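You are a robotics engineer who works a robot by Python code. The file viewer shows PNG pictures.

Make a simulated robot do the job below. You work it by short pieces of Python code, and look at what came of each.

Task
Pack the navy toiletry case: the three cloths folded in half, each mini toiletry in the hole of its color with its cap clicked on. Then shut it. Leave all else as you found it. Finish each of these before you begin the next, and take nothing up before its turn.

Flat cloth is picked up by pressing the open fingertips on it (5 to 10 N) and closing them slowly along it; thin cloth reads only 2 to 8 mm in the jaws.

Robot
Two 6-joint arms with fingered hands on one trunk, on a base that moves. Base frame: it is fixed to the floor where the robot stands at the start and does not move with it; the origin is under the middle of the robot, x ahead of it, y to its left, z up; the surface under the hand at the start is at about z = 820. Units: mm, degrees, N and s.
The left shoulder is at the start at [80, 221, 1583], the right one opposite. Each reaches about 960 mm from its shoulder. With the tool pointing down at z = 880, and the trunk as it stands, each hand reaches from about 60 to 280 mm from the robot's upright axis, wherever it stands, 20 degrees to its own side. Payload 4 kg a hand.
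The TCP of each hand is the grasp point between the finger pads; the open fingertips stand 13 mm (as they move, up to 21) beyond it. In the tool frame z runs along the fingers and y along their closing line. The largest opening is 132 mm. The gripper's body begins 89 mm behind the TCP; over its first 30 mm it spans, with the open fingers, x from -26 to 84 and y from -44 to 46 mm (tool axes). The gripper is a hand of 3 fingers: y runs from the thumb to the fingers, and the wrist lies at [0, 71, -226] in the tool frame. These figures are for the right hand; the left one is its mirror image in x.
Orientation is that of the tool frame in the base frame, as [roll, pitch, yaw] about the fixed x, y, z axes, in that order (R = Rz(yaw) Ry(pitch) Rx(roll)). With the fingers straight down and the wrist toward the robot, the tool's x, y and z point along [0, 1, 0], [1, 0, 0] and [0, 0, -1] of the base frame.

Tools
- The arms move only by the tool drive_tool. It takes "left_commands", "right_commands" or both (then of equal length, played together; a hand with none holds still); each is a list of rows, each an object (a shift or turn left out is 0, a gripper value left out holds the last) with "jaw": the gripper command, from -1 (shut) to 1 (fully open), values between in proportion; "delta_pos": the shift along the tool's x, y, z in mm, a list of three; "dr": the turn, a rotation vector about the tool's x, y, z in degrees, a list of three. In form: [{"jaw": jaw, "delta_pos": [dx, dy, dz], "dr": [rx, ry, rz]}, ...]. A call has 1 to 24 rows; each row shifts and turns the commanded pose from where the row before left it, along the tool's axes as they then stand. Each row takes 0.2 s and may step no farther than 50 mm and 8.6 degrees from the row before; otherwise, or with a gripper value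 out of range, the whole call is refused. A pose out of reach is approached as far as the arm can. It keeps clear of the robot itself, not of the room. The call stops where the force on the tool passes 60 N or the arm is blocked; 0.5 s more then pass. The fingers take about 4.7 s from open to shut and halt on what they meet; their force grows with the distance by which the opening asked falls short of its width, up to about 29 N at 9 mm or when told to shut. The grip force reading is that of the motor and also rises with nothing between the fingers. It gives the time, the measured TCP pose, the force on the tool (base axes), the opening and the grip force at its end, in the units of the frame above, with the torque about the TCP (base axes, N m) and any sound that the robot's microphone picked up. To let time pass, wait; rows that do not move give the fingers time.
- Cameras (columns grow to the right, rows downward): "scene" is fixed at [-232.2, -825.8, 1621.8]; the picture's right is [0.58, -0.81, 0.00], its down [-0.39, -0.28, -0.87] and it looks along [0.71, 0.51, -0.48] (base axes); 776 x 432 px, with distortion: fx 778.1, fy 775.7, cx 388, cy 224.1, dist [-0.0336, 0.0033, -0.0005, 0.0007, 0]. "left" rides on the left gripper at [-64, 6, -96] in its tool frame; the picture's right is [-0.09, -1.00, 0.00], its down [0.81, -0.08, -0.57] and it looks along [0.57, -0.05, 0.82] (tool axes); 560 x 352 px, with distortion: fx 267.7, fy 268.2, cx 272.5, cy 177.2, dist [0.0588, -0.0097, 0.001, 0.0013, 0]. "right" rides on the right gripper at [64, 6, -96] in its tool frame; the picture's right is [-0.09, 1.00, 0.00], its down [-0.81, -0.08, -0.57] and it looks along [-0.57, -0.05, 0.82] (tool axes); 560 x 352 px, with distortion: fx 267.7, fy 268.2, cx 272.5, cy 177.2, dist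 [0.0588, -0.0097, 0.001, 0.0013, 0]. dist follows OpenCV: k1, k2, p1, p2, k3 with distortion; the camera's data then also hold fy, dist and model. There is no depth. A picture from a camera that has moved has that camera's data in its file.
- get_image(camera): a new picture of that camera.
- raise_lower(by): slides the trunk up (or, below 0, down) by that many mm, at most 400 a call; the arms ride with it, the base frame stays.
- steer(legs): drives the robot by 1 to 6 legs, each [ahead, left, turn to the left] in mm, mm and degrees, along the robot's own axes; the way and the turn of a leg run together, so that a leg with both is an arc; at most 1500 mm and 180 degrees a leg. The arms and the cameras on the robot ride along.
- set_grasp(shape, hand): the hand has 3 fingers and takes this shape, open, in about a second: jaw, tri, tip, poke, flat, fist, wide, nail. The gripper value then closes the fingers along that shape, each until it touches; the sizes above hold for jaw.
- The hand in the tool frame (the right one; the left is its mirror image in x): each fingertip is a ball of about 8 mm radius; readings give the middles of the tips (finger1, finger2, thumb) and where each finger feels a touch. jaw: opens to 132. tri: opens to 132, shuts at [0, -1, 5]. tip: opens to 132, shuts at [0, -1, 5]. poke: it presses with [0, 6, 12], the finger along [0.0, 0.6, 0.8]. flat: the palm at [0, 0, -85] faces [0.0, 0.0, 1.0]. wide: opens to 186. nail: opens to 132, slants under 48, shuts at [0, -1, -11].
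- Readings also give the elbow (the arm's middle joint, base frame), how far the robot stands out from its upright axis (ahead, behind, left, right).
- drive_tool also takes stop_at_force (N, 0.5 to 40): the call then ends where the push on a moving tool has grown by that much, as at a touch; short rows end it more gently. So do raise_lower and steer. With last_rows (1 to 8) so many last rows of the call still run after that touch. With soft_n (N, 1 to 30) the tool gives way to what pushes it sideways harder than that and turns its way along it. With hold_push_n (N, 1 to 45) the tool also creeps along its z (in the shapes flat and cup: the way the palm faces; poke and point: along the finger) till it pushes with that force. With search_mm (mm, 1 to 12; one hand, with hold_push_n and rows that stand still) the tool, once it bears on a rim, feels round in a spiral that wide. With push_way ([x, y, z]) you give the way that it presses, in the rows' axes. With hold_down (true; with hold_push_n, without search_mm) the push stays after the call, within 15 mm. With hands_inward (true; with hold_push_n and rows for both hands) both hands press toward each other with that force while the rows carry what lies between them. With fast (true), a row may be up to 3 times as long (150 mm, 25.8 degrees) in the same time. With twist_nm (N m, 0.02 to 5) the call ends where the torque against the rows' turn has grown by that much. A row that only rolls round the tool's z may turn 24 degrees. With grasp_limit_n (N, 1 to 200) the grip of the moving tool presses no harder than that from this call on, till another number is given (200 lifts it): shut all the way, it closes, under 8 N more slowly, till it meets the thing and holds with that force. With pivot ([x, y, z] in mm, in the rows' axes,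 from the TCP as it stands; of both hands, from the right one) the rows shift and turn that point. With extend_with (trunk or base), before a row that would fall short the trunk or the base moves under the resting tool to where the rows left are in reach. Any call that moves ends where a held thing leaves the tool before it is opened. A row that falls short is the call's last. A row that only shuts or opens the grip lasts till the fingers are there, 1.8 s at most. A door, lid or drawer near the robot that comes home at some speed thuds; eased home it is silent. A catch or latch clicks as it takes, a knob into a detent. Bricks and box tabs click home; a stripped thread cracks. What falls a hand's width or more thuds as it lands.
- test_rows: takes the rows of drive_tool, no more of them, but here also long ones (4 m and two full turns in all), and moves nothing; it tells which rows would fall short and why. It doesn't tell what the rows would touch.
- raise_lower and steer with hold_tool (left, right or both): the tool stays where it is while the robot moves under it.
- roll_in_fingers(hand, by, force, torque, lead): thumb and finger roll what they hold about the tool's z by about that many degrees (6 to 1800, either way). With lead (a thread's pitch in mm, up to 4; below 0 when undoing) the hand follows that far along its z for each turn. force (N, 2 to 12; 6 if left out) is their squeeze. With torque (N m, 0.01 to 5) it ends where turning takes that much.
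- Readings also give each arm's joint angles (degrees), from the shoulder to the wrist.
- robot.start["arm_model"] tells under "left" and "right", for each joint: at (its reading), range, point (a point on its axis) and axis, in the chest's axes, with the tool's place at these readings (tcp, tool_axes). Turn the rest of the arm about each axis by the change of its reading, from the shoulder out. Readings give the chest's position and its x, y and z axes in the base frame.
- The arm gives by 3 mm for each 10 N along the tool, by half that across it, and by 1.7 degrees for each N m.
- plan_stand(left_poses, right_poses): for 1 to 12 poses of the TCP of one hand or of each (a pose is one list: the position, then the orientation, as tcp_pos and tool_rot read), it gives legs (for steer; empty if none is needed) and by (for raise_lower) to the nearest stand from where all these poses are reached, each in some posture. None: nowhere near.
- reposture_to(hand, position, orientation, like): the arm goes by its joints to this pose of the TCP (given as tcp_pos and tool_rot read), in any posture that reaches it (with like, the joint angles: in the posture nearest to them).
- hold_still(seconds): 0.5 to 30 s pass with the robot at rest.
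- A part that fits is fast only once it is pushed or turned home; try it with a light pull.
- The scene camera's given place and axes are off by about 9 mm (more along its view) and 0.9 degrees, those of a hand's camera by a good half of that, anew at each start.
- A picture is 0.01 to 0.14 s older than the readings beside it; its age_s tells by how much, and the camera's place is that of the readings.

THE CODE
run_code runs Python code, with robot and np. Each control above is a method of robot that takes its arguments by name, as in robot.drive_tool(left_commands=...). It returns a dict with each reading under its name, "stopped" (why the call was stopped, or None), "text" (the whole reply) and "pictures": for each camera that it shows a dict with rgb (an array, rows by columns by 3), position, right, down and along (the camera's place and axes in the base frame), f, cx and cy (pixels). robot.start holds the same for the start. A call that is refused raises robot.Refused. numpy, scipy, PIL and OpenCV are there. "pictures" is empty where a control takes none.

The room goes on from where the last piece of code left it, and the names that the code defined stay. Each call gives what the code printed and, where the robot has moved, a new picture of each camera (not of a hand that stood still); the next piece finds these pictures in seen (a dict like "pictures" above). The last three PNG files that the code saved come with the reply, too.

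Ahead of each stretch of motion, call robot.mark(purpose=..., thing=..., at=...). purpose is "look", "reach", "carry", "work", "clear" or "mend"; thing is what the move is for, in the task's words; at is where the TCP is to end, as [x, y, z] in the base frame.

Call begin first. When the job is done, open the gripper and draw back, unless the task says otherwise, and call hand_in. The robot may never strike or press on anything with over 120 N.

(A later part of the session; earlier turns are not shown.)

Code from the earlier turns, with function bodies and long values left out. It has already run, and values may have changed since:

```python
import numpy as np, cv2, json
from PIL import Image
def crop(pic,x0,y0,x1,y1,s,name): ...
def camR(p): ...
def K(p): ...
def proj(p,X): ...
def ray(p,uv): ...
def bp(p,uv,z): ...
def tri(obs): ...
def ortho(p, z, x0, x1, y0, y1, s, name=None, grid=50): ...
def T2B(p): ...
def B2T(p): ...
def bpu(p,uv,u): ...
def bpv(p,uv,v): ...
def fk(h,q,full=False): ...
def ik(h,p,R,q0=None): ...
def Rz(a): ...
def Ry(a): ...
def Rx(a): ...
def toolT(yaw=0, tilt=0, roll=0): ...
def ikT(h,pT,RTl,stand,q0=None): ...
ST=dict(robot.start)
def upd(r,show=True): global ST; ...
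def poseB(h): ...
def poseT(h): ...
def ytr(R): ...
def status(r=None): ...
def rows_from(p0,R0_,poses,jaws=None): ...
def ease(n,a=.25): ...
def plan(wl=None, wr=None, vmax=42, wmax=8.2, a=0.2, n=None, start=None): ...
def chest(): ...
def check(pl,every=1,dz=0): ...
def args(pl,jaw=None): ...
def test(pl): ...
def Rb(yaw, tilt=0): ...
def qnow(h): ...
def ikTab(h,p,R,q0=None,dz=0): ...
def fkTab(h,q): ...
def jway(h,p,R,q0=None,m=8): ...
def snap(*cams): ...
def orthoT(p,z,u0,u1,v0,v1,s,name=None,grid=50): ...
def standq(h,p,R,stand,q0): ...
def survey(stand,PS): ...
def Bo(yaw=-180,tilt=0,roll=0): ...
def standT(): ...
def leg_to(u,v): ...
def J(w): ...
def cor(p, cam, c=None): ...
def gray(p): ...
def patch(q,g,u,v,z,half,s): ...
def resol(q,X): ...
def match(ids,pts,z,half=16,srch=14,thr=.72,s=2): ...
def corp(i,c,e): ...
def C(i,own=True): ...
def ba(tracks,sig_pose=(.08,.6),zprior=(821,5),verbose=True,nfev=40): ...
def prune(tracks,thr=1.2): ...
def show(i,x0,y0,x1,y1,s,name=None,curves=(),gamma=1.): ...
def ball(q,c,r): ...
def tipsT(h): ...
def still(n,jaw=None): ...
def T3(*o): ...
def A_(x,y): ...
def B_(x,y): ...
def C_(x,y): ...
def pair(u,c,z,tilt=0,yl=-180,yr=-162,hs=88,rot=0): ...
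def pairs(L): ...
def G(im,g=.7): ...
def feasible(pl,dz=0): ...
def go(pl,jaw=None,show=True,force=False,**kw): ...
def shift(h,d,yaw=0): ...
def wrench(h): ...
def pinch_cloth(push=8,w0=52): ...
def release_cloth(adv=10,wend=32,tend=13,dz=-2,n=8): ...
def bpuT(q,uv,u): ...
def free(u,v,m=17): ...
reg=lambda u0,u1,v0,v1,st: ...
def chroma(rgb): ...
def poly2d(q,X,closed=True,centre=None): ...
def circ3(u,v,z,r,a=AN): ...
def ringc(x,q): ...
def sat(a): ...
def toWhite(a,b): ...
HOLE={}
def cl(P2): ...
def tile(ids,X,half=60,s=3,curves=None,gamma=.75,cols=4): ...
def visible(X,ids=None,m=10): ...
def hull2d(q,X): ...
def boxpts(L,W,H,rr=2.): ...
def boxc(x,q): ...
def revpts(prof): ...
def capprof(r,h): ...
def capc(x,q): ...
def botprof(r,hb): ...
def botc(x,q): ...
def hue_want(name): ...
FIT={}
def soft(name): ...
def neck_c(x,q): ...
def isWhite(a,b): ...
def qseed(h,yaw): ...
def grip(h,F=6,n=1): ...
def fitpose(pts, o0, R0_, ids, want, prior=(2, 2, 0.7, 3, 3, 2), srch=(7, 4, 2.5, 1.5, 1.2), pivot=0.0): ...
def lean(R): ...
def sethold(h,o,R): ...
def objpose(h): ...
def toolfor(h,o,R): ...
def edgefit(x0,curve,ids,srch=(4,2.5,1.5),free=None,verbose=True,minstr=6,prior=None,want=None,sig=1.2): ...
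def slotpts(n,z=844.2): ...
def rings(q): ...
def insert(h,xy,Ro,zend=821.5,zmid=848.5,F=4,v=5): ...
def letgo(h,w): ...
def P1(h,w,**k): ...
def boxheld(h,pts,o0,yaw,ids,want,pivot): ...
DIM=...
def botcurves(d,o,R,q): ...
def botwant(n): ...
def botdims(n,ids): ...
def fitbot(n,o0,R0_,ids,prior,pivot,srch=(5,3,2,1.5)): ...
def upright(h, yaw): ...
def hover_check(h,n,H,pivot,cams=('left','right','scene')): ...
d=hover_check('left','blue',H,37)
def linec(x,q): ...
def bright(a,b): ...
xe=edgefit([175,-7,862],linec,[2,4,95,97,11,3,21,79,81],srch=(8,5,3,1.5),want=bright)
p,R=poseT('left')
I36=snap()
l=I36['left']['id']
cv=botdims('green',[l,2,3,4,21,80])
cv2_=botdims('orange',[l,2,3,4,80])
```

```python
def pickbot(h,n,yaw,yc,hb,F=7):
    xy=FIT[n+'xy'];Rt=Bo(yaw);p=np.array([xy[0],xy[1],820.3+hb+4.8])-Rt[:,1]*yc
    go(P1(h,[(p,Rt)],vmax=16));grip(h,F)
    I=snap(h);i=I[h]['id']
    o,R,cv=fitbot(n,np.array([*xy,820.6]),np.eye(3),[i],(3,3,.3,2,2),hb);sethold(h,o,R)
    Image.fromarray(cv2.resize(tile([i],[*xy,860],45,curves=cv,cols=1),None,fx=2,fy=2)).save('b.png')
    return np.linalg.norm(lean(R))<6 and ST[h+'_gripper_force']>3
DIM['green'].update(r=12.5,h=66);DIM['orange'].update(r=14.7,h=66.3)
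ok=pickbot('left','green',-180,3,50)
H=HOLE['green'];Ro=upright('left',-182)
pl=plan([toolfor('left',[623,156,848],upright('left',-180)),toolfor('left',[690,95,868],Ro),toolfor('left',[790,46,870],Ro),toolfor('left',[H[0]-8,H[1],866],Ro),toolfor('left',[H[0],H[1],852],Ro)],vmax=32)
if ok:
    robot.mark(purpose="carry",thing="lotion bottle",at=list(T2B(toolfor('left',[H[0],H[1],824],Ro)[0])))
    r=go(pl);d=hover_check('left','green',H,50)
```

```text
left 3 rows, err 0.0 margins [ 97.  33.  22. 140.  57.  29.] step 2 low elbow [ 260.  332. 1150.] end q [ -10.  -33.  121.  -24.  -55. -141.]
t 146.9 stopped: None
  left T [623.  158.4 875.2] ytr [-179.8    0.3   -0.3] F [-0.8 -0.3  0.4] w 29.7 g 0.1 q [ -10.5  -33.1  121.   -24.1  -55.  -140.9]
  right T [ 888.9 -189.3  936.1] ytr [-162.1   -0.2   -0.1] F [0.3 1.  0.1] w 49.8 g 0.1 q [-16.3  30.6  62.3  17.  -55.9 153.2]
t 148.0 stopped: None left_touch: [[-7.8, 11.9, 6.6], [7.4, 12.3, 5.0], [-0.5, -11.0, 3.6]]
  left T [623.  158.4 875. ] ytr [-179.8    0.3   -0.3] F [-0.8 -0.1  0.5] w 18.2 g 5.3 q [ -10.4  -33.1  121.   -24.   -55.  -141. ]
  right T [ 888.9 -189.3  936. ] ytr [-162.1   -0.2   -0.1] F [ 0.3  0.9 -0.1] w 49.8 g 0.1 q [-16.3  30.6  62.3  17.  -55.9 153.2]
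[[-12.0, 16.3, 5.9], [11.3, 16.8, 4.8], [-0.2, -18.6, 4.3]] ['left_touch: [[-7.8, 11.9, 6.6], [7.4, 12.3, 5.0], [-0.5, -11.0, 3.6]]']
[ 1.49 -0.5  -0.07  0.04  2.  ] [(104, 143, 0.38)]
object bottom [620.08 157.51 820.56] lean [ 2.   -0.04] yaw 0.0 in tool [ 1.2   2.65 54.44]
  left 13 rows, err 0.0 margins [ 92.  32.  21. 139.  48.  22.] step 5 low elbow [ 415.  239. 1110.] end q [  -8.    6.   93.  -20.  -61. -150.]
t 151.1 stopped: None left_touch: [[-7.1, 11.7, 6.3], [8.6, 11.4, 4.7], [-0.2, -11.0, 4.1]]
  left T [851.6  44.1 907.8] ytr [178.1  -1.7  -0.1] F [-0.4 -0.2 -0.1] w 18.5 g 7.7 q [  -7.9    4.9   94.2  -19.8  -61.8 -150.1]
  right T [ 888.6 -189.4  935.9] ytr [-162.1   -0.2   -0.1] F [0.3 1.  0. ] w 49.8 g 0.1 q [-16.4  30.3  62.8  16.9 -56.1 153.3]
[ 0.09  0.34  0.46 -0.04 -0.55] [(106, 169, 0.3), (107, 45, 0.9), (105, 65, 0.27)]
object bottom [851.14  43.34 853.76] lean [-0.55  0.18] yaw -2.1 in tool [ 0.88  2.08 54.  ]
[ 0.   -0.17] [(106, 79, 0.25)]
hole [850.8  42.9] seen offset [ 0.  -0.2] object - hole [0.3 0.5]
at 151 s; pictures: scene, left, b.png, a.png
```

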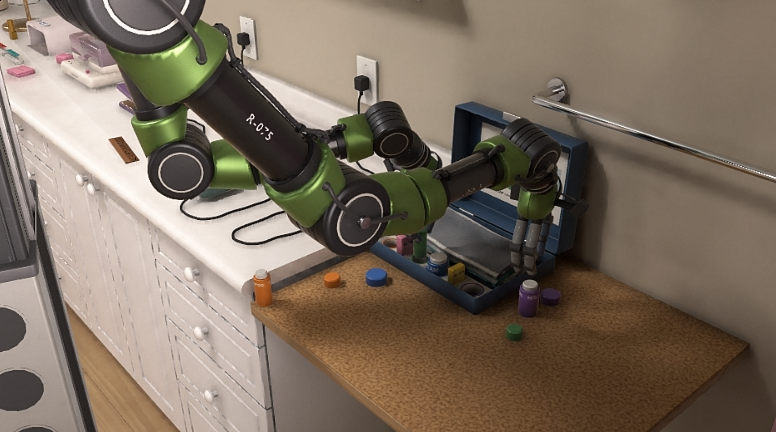

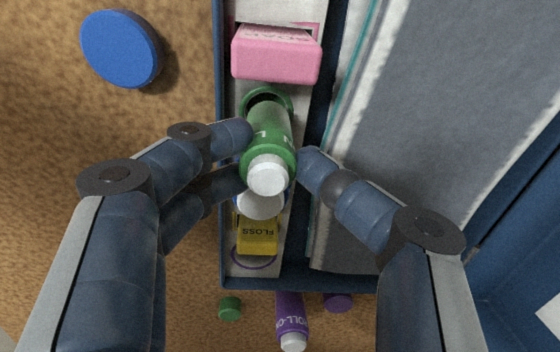

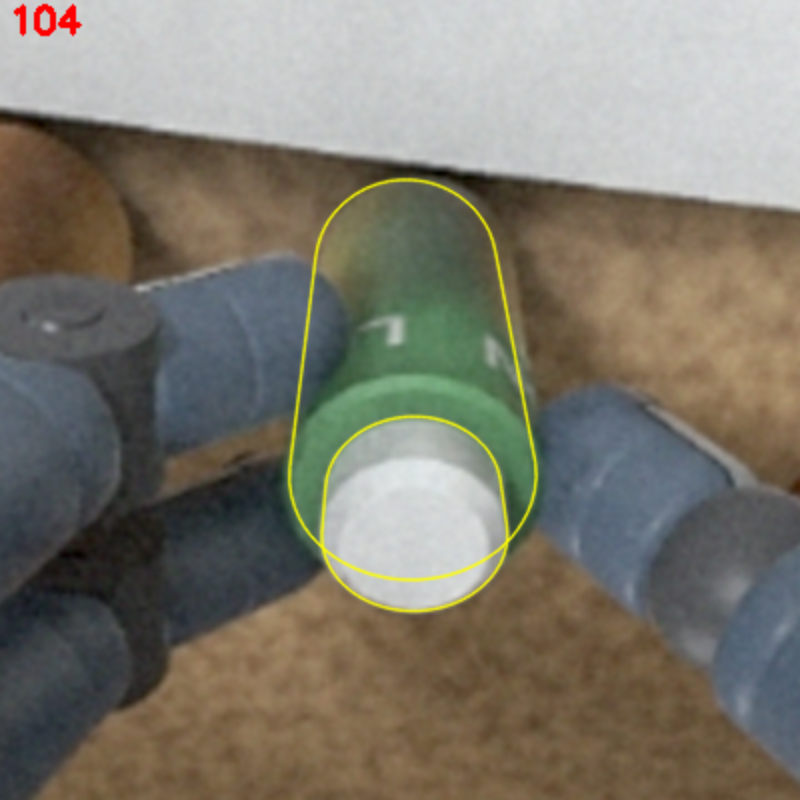

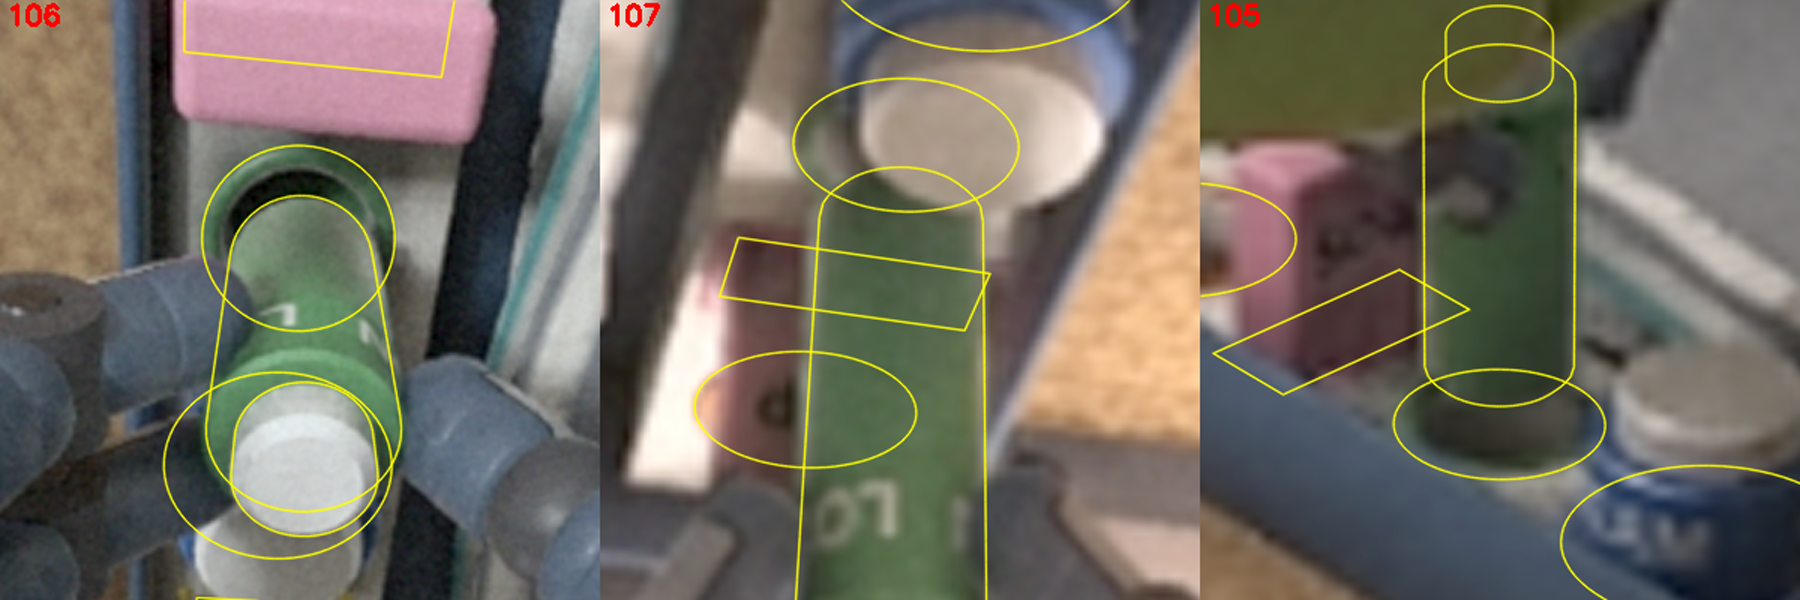

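```python
r=insert('left',HOLE['green'][:2]+d+[-.7,0],upright('left',-182),zmid=848,zend=822.5)
```

```text
left 7 rows, err 0.0 margins [ 99.  72.  55. 143.  54.  22.] step 2 low elbow [ 473.  209. 1117.] end q [  -8.    6.   88.  -21.  -57. -148.]
t 153.1 stopped: None left_touch: [[-8.4, 12.5, 5.5], [8.5, 12.1, 5.0], [-0.4, -11.0, 3.2]]
  left T [851.4  43.  877.8] ytr [177.8  -1.4  -0.3] F [-0.3 -1.4  3.5] w 18.5 g 6.9 q [  -8.     5.1   88.9  -20.6  -57.3 -148.4]
  right T [ 888.5 -189.6  936. ] ytr [-162.1   -0.2   -0.1] F [0.4 1.  0. ] w 49.8 g 0.0 q [-16.3  30.4  62.7  17.  -56.1 153.3]
object bottom now [850.6  42.5 823.8] [-0.3 -0. ]
at 153 s; pictures: scene, left
```

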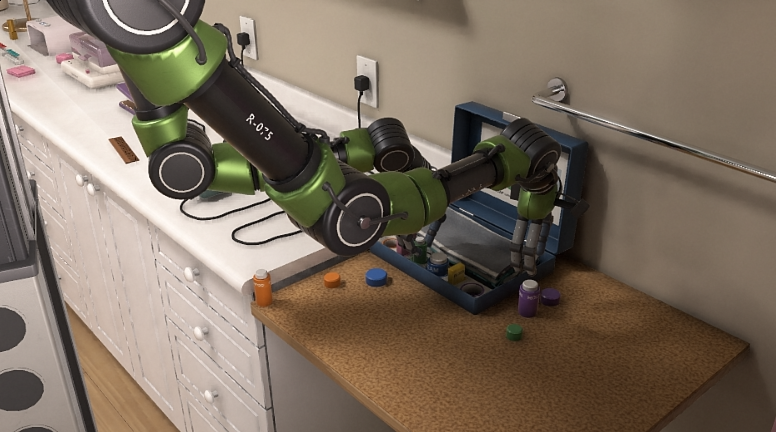

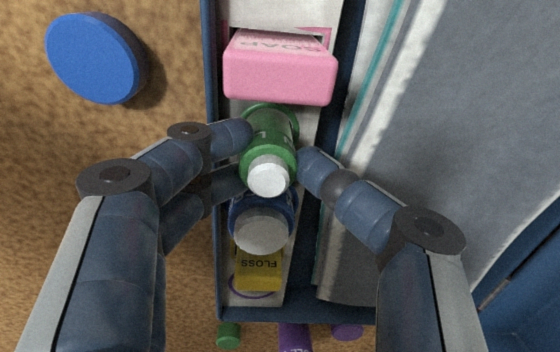

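```python
robot.mark(purpose="clear",thing="lotion bottle",at=list(T2B([851,43,912])))
letgo('left',34)
p,R=poseT('left')
robot.mark(purpose="reach",thing="shampoo bottle",at=list(T2B([569.7,156.3,875])))
r=go(P1('left',[(p+[0,0,32],R),([790,60,925],Bo(-181)),([610,145,922],Bo(-180)),([569.7,156.3,906],Bo(-180))],vmax=40),J(38))
I37=snap('left');l=I37['left']['id']
cv=botdims('orange',[l,102,2,3,4]);DIM['orange'].update(r=14.7,h=66.3)
Image.fromarray(cv2.resize(tile([l],[*FIT['orangexy'],860],45,curves=cv,cols=1),None,fx=2,fy=2)).save('c.png')
assert np.linalg.norm(FIT['orangexy']-[567.8,156.3])<1.5
ok=pickbot('left','orange',-180,1.8,50)
H=HOLE['orange'];Ro=upright('left',-182)
pl=plan([toolfor('left',[571,154,848],upright('left',-180)),toolfor('left',[660,135,870],Ro),toolfor('left',[790,126,872],Ro),toolfor('left',[H[0]-8,H[1],867],Ro),toolfor('left',[H[0],H[1],852],Ro)],vmax=34)
if ok:
    robot.mark(purpose="carry",thing="shampoo bottle",at=list(T2B(toolfor('left',[H[0],H[1],824],Ro)[0])))
    r=go(pl);d=hover_check('left','orange',H,50)
```

```text
open 34.0 [ 0.1 -0.7  0.7] None []
  left 11 rows, err 0.0 margins [ 84.  26.  17. 133.  46.  22.] step 8 low elbow [ 409.  244. 1110.] end q [ -23.  -40.  129.  -31.  -61. -128.]
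t 157.0 stopped: None
  left T [570.2 156.1 906.9] ytr [-179.8   -0.1    0. ] F [-0.5 -0.  -0.4] w 38.0 g 0.1 q [ -23.7  -40.7  129.5  -30.8  -61.5 -127.4]
  right T [ 889.1 -189.3  936. ] ytr [-162.1   -0.2   -0.1] F [ 0.   1.2 -0.9] w 49.8 g 0.0 q [-16.3  30.6  62.2  17.  -55.9 153.2]
[568.02 156.6   15.33  57.81  10.81  65.48] [(108, 174, 0.31), (102, 119, 0.3), (2, 225, 0.68), (3, 149, 0.51), (4, 203, 0.49)]
  left 2 rows, err 0.0 margins [ 84.  26.  21. 132.  55.  45.] step 3 low elbow [ 256.  389. 1172.] end q [ -23.  -39.  124.  -32.  -58. -125.]
t 157.9 stopped: None
  left T [569.5 156.3 875.2] ytr [-179.9   -0.     0. ] F [-0.3 -0.7  0.7] w 38.0 g 0.0 q [ -23.8  -39.9  123.9  -32.3  -57.4 -124.4]
  right T [ 888.8 -189.2  936. ] ytr [-162.1   -0.2   -0.1] F [ 0.1  0.8 -1.1] w 49.8 g 0.0 q [-16.3  30.6  62.2  17.  -55.9 153.2]
t 159.2 stopped: None left_touch: [[-7.9, 15.0, 5.4], [7.2, 14.4, 5.1], [0.4, -13.4, 4.0]]
  left T [569.3 156.5 875. ] ytr [-179.9   -0.     0. ] F [-0.3 -0.2  0.6] w 22.1 g 4.7 q [ -23.8  -39.9  123.9  -32.3  -57.4 -124.4]
  right T [ 888.8 -189.2  936.1] ytr [-162.1   -0.2   -0.1] F [ 0.   1.3 -0.9] w 49.8 g 0.1 q [-16.3  30.6  62.2  17.  -55.9 153.2]
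[[-11.7, 20.5, 5.8], [12.4, 18.9, 5.8], [-0.2, -19.3, 3.9]] ['left_touch: [[-7.9, 15.0, 5.4], [7.2, 14.4, 5.1], [0.4, -13.4, 4.0]]']
[ 0.45  0.21 -0.23  1.32 -0.51] [(109, 154, 0.43)]
object bottom [568.92 157.96 820.38] lean [-0.51 -1.32] yaw -0.0 in tool [-1.47  0.4  54.62]
  left 13 rows, err 0.0 margins [ 84.  26.  18. 133.  49.   9.] step 8 low elbow [ 413.  243. 1110.] end q [   4.    2.   97.  -10.  -61. -163.]
t 162.3 stopped: None left_touch: [[-7.9, 13.8, 4.7], [6.7, 13.1, 4.4], [-0.4, -14.2, 3.9]]
  left T [855.  123.9 905.7] ytr [177.8   0.7   1.3] F [-0.3 -0.3  0. ] w 23.1 g 7.1 q [   4.     1.7   98.    -9.1  -61.2 -163.7]
  right T [ 888.6 -189.2  935.9] ytr [-162.1   -0.2   -0.1] F [-0.   1.4 -0.5] w 49.8 g 0.1 q [-16.4  30.4  62.7  16.9 -56.1 153.3]
[ 0.52 -0.39 -0.58  0.1   0.45] [(111, 157, 0.28), (112, 2, 0.9), (110, 28, 0.52)]
object bottom [854.04 123.87 850.5 ] lean [ 0.63 -0.13] yaw -2.3 in tool [-1.19  0.26 55.2 ]
[-0.02  0.35] [(111, 122, 0.35)]
hole [853.6 124.4] seen offset [-0.   0.3] object - hole [ 0.4 -0.5]
at 162 s; pictures: scene, left, c.png, b.png, a.png
```

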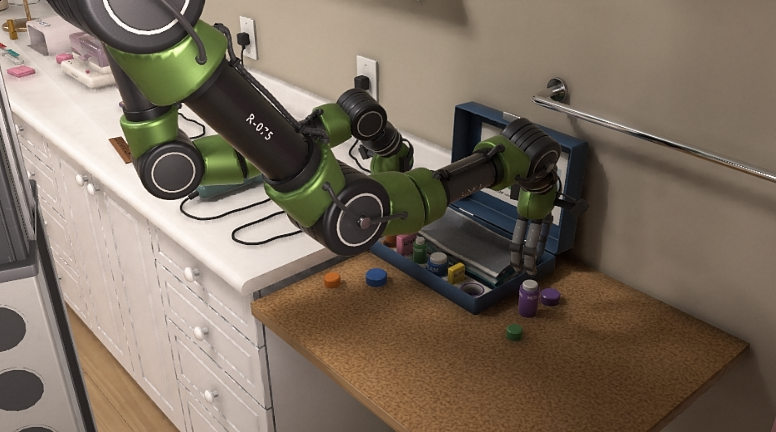

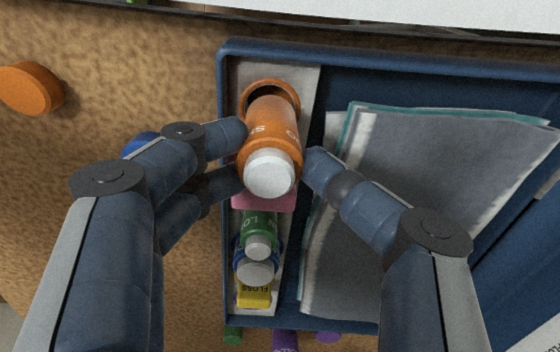

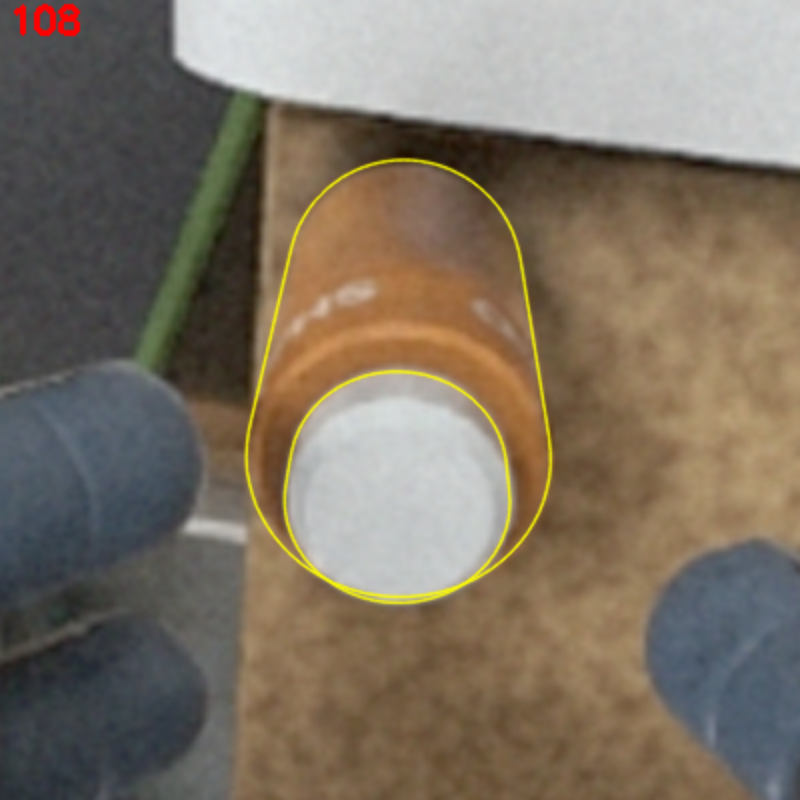

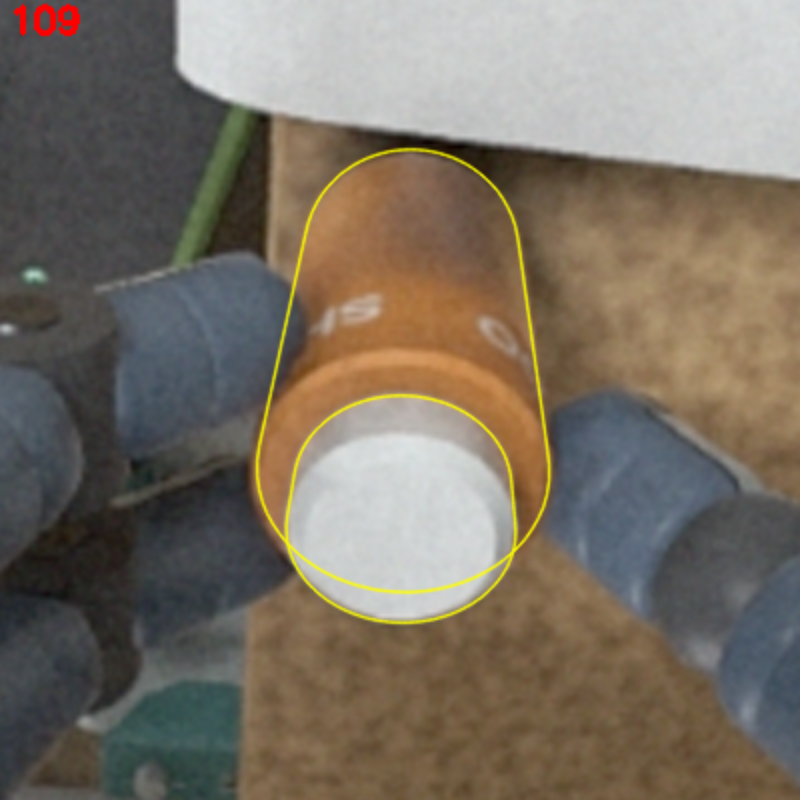

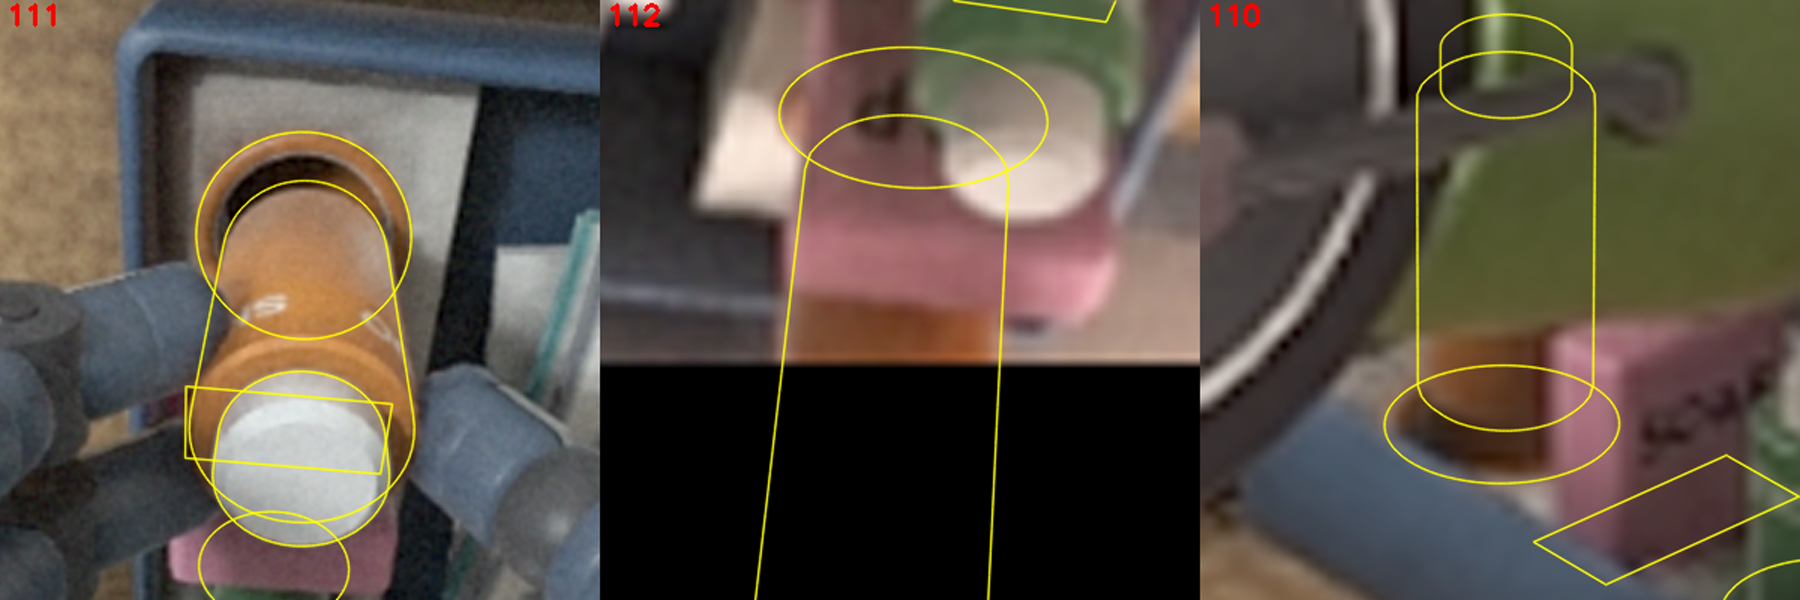

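```python
r=insert('left',HOLE['orange'][:2]+d+[-.3,0],upright('left',-182),zmid=847.5,zend=822)
```

```text
left 6 rows, err 0.0 margins [103.  68.  50. 154.  55.   9.] step 1 low elbow [ 454.  231. 1113.] end q [   4.    2.   93.  -10.  -56. -162.]
t 163.9 stopped: None left_touch: [[-8.1, 14.3, 5.1], [7.8, 12.8, 4.8], [0.0, -14.2, 3.8]]
  left T [854.  123.7 878.1] ytr [177.9   0.1   1.2] F [-0.4 -0.3  2.1] w 23.1 g 6.6 q [   3.8    1.2   93.9  -10.   -56.1 -162.5]
  right T [ 888.9 -189.3  936. ] ytr [-162.1   -0.2   -0.1] F [-0.   1.5 -0.7] w 49.8 g 0.1 q [-16.3  30.4  62.7  17.  -56.1 153.3]
object bottom now [853.6 123.7 822.9] [ 0.  -0.2]
at 164 s; pictures: scene, left
```

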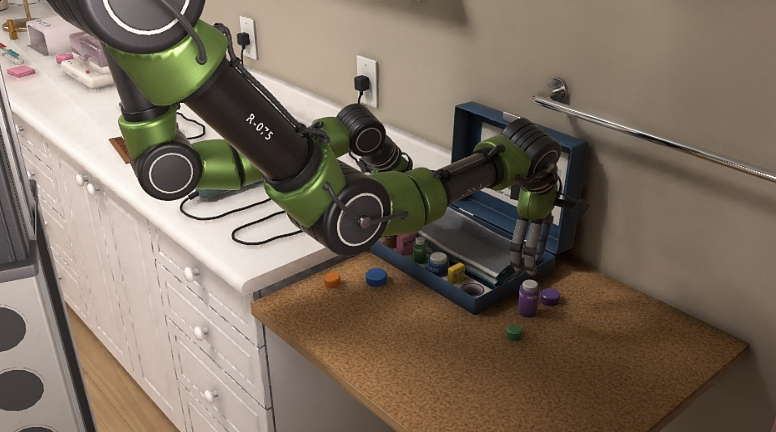

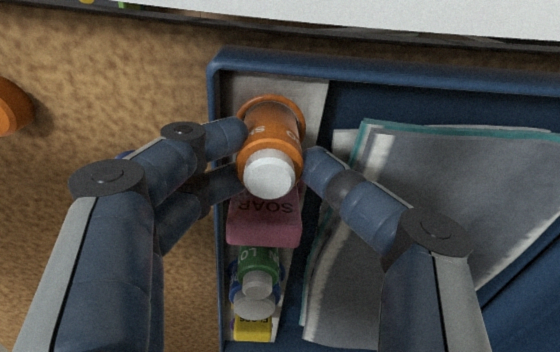

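```python
robot.mark(purpose="clear",thing="shampoo bottle",at=list(T2B([766,71,905])))
letgo('left',38)
p,R=poseT('left')
r=go(P1('left',[(p+[0,0,32],R),([810,100,920],Bo(-181)),([766.3,71.2,900],Bo(-180))],vmax=34),J(54))
I38=snap();l=I38['left']['id'];r_=I38['right']['id']
cv=botdims('purple',[r_,82,3,7,11,43,78,92,99]);print(DIM['purple'])
Image.fromarray(tile([r_,92,99,3],[*FIT['purplexy'],855],45,curves=cv)).save('c.png')
assert np.linalg.norm(FIT['purplexy']-[889.4,-189.2])<1.5
robot.mark(purpose="reach",thing="roll-on bottle",at=list(T2B([891,-188.6,872])))
ok=pickbot('right','purple',-162,2,47.5)
H=HOLE['purple'];Ro=upright('right',-160)
pl=P1('right',[toolfor('right',[889,-188,850],upright('right',-162)),toolfor('right',[872,-160,867],Ro),toolfor('right',[H[0]+2,H[1]-10,866],Ro),toolfor('right',[H[0],H[1],852],Ro)],vmax=24)
print([p.round().tolist() for p,_ in pl['right']['poses']])
if ok:
    robot.mark(purpose="carry",thing="roll-on bottle",at=list(T2B(toolfor('right',[H[0],H[1],824],Ro)[0])))
    r=go(pl);d=hover_check('right','purple',H,47.5)
```

```text
open 37.3 [-0.3 -0.4  0.4] None []
  left 6 rows, err 0.0 margins [ 96.  59.  41. 142.  49.   9.] step 5 low elbow [ 406.  245. 1110.] end q [ -11.   -7.  106.  -22.  -65. -146.]
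t 166.9 stopped: None
  left T [766.6  72.  900. ] ytr [179.9  -0.2   0.1] F [0.  0.  0.6] w 53.5 g 0.0 q [ -10.4   -7.6  106.6  -21.3  -64.5 -146.1]
  right T [ 888.9 -189.5  936. ] ytr [-162.1   -0.2   -0.1] F [ 0.1  1.  -0.8] w 49.8 g 0.0 q [-16.3  30.5  62.5  17.  -56.  153.3]
[ 889.81 -189.37   16.98   54.08   13.29   62.05] [(115, 138, 0.4), (82, 132, 0.29), (3, 150, 0.31), (7, 174, 0.3), (11, 146, 0.31), (43, 118, 0.29), (78, 143, 0.49), (92, 143, 0.71), (99, 159, 0.31)]
{'r': np.float64(16.97972004510731), 'hb': np.float64(54.07523437947568), 'rn': np.float64(13.291890883923347), 'h': np.float64(62.054215228245496)}
  right 5 rows, err 0.0 margins [ 91.  89.  42. 143.  61.  20.] step 4 low elbow [ 480. -186. 1187.] end q [-16.  35.  44.  21. -43. 147.]
t 168.4 stopped: None
  left T [766.4  71.7 900. ] ytr [179.8  -0.1   0.2] F [-0.2 -0.1  0.6] w 53.5 g 0.1 q [ -10.4   -7.6  106.7  -21.2  -64.5 -146.1]
  right T [ 891.1 -188.7  872.6] ytr [-162.1   -0.1   -0.1] F [ 0.6  0.4 -0.1] w 49.8 g 0.1 q [-16.4  33.3  47.   20.3 -44.  148.1]
t 170.1 stopped: None right_touch: [[8.5, 17.6, 4.3], [-7.8, 18.4, 4.7], [0.6, -13.7, 4.6]]
  left T [766.4  71.7 900. ] ytr [179.8  -0.1   0.2] F [-0.4 -0.2  0.3] w 53.5 g 0.1 q [ -10.4   -7.6  106.7  -21.2  -64.5 -146.1]
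  right T [ 891.  -188.8  872.6] ytr [-162.1   -0.1   -0.1] F [ 0.4  0.5 -0.1] w 27.4 g 7.2 q [-16.4  33.4  47.   20.3 -44.  148.1]
[[11.6, 23.1, 5.7], [-11.7, 23.2, 4.6], [0.5, -21.9, 4.0]] ['right_touch: [[8.5, 17.6, 4.3], [-7.8, 18.4, 4.7], [0.6, -13.7, 4.6]]']
[-1.6  -0.52 -0.07  0.24 -1.99] [(116, 90, 0.28)]
object bottom [ 889.86 -189.7   820.56] lean [-1.99 -0.24] yaw -0.0 in tool [ 0.56  1.45 52.04]
[[892.0, -188.0, 887.0], [891.0, -185.0, 906.0], [879.0, -165.0, 918.0], [867.0, -143.0, 919.0], [856.0, -120.0, 919.0], [850.0, -102.0, 916.0], [849.0, -95.0, 904.0]]
  right 7 rows, err 0.0 margins [ 81.  90.  46. 144.  58.  10.] step 8 low elbow [ 449. -153. 1166.] end q [-26.  26.  65.  12. -54. 162.]
t 172.1 stopped: None right_touch: [[8.3, 17.1, 4.7], [-7.5, 16.2, 5.3], [-0.2, -15.0, 4.1]]
  left T [766.4  71.6 900.1] ytr [179.8  -0.1   0.2] F [-0.5 -0.   0.4] w 53.5 g 0.1 q [ -10.4   -7.6  106.6  -21.2  -64.5 -146.1]
  right T [849.4 -94.7 903.9] ytr [-160.     1.9   -0.4] F [ 0.   0.8 -0.3] w 27.1 g 7.2 q [-26.2  25.3  65.9  11.1 -54.4 162.5]
[ 0.52  0.28  0.1  -0.21 -0.98] [(118, 54, 0.55), (119, 116, 0.38), (117, 87, 0.33)]
object bottom [847.81 -95.85 852.05] lean [-0.97  0.31] yaw 2.1 in tool [ 0.92  0.17 51.88]
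[-0.27  0.42] [(119, 75, 0.35)]
hole [846.2 -96.3] seen offset [-0.3  0.4] object - hole [1.7 0.4]
at 172 s; pictures: scene, right, left, c.png, b.png, a.png
```

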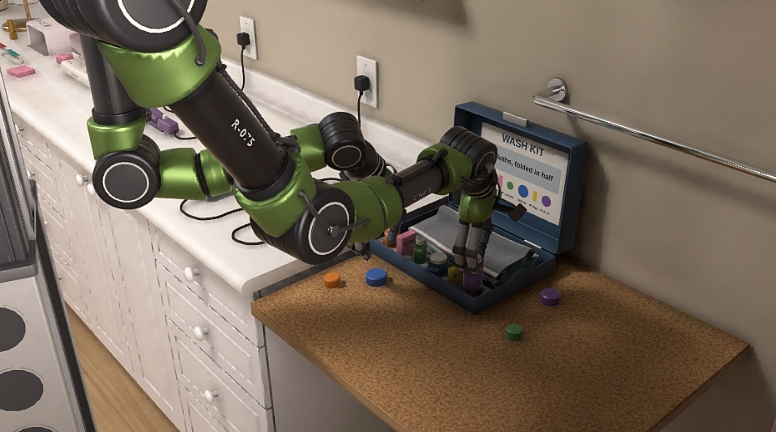

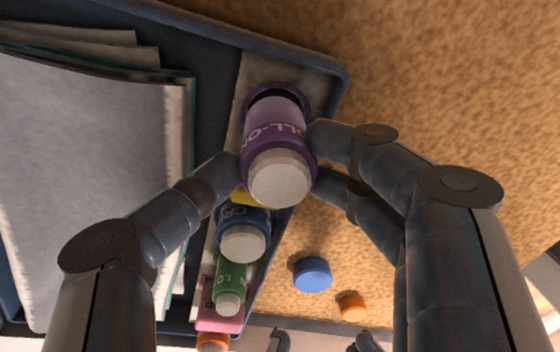

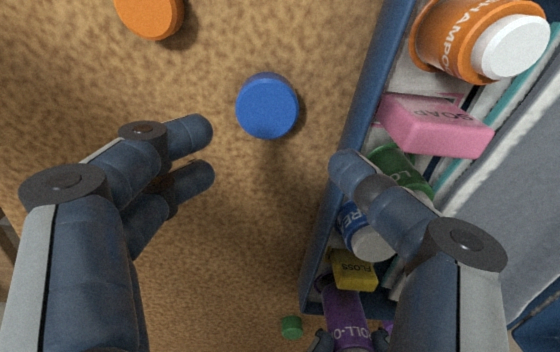

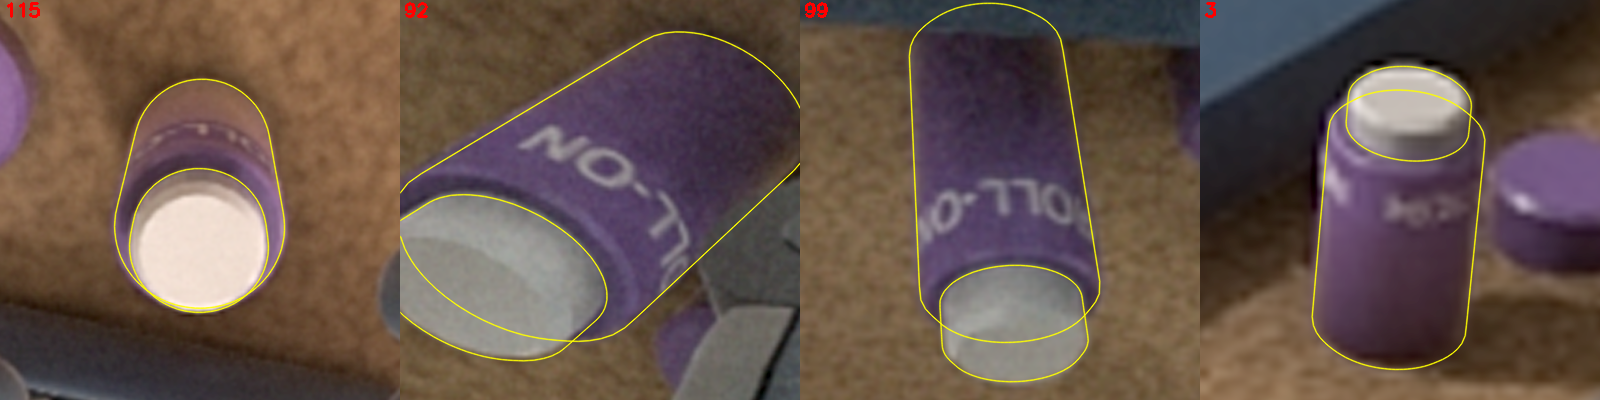

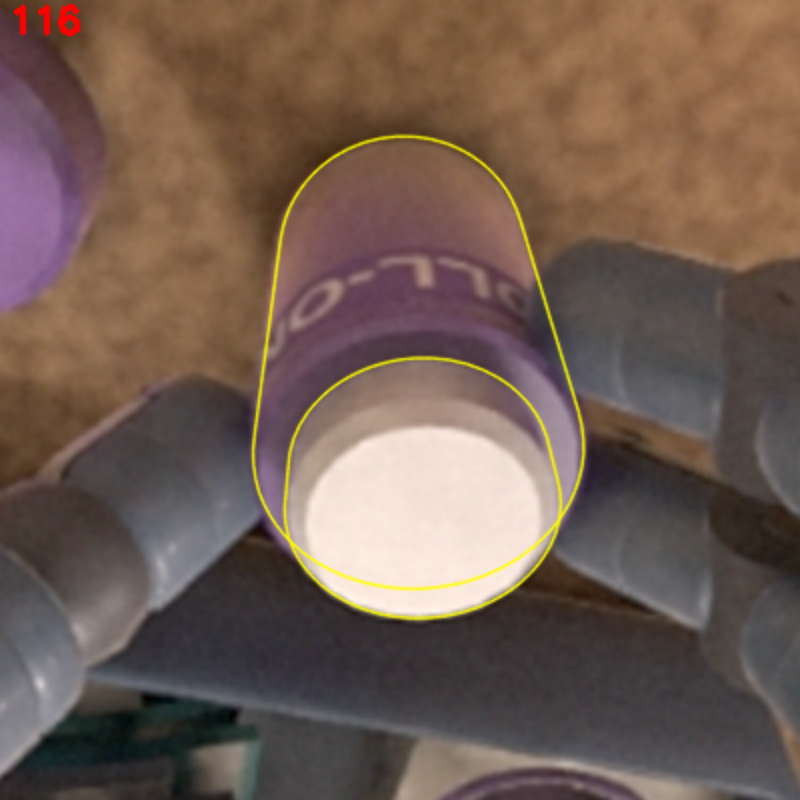

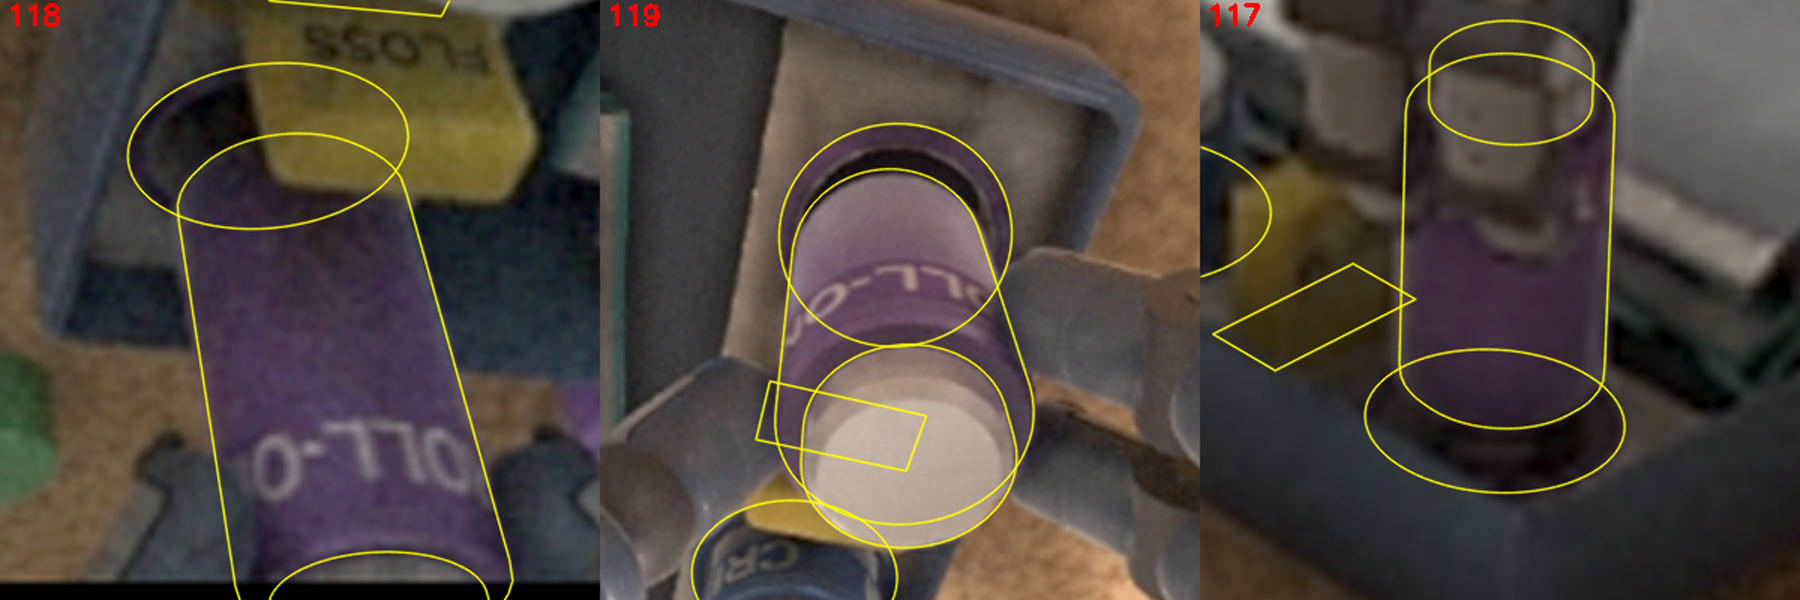

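```python
r=insert('right',HOLE['purple'][:2]+d+[.2,-.5],upright('right',-160),zmid=848,zend=822.5)
```

```text
right 6 rows, err 0.0 margins [ 81.  92.  56. 151.  61.  10.] step 3 low elbow [ 453. -151. 1169.] end q [-26.  27.  58.  13. -49. 160.]
t 173.8 stopped: None right_touch: [[7.9, 17.3, 5.6], [-7.9, 17.1, 5.4], [-0.7, -15.0, 5.4]]
  left T [766.   71.8 900.3] ytr [179.8  -0.1   0.2] F [-0.5 -0.2  0.4] w 53.5 g 0.1 q [ -10.4   -7.6  106.7  -21.2  -64.5 -146.1]
  right T [848.6 -95.4 876.7] ytr [-160.     2.8   -1. ] F [-0.7  0.7  3.6] w 24.8 g 6.7 q [-25.9  26.7  59.2  12.4 -50.3 161. ]
object bottom now [846.1 -96.3 824.9] [0.1 0.1]
at 174 s; pictures: scene, right
```

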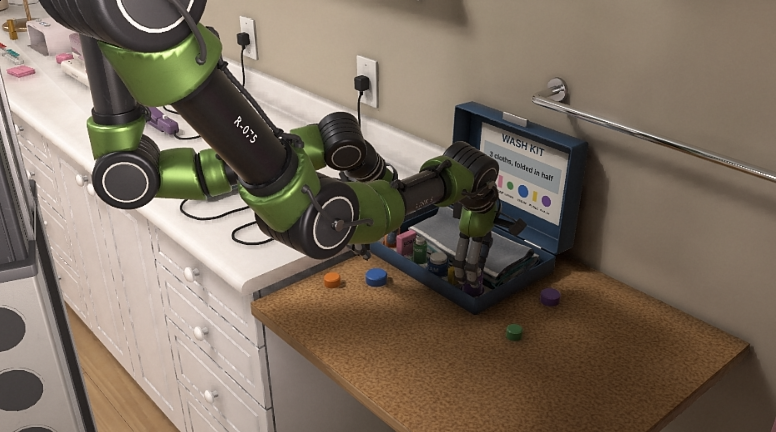

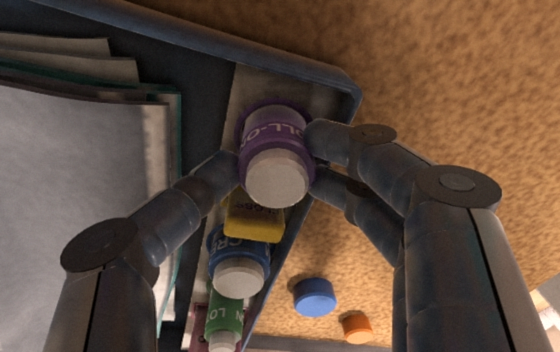

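```python
robot.mark(purpose="clear",thing="roll-on bottle",at=list(T2B([822,-216,945])))
letgo('right',40)
p,R=poseT('right')
r=go(P1('right',[(p+[0,0,32],R),([835,-140,935],Bo(-160)),([821.5,-216,945],Bo(-160))],vmax=34),J(42))
I39=snap();l=I39['left']['id'];r_=I39['right']['id'];s=I39['scene']['id']
NECK={}
def neckfit(n,ids,x0=None,free=(0,1,2)):
    d=DIM[n];hn=d['h']-d['hb']
    cvf=lambda x,q:hull2d(q,revpts([(x[3],-hn),(x[3],-1.3),(x[3]-1.3,0)])+x[:3])
    x=edgefit(x0 if x0 is not None else [*HOLE[n][:2],824.2+d['h'],d['rn']],cvf,ids,srch=(3,2,1.5),want=isWhite,prior=[1.5,1.5,1.5,.5],free=list(free))
    NECK[n]=x;return lambda q:[cl(cvf(x,q)[0])]
T=[]
for n,ids in[('orange',[l,114,s,r_]),('green',[111,119,s,r_]),('blue',[111,119,s,r_]),('purple',[l,s,r_,119])]:
    ii=ids[:3] if n=='purple' else ids
    print(n,HOLE[n][:2],end=' ');cv=neckfit(n,ii,free=(0,1,2,3));T.append(tile(ids,NECK[n][:3],28,curves=cv))
Image.fromarray(np.vstack(T)).save('a.png')
```

```text
open 41.6 [0.1 1.1 0.4] None []
  right 6 rows, err 0.0 margins [ 81.  86.  60. 144.  50.  10.] step 7 low elbow [ 415. -192. 1148.] end q [-12.  20.  80.  20. -65. 149.]
t 176.8 stopped: None
  left T [766.1  71.4 900.2] ytr [179.8  -0.1   0.2] F [-0.6 -0.2  0.5] w 53.5 g 0.1 q [ -10.4   -7.6  106.6  -21.2  -64.5 -146.1]
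  right T [ 821.8 -216.5  944.8] ytr [-160.    -0.3    0. ] F [ 0.3  0.9 -0.2] w 42.6 g 0.0 q [-12.5  19.3  81.3  19.5 -64.9 149.5]
orange [853.6 124.4] [853.49 123.87 890.56  10.64] [(121, 105, 0.28), (114, 104, 0.11), (120, 29, 0.51), (122, 0, None)]
green [850.8  42.9] [850.73  42.26 890.89   8.92] [(111, 97, 0.29), (119, 107, 0.3), (120, 17, 0.3), (122, 101, 0.3)]
blue [849.   -8.4] [849.08  -7.63 874.69  16.25] [(111, 99, 0.49), (119, 109, 0.32), (120, 51, 0.49), (122, 82, 0.47)]
purple [846.2 -96.3] [845.24 -97.21 886.23  13.47] [(121, 120, 0.3), (120, 63, 0.1), (122, 114, 0.12)]
at 177 s; pictures: scene, right, a.png
```

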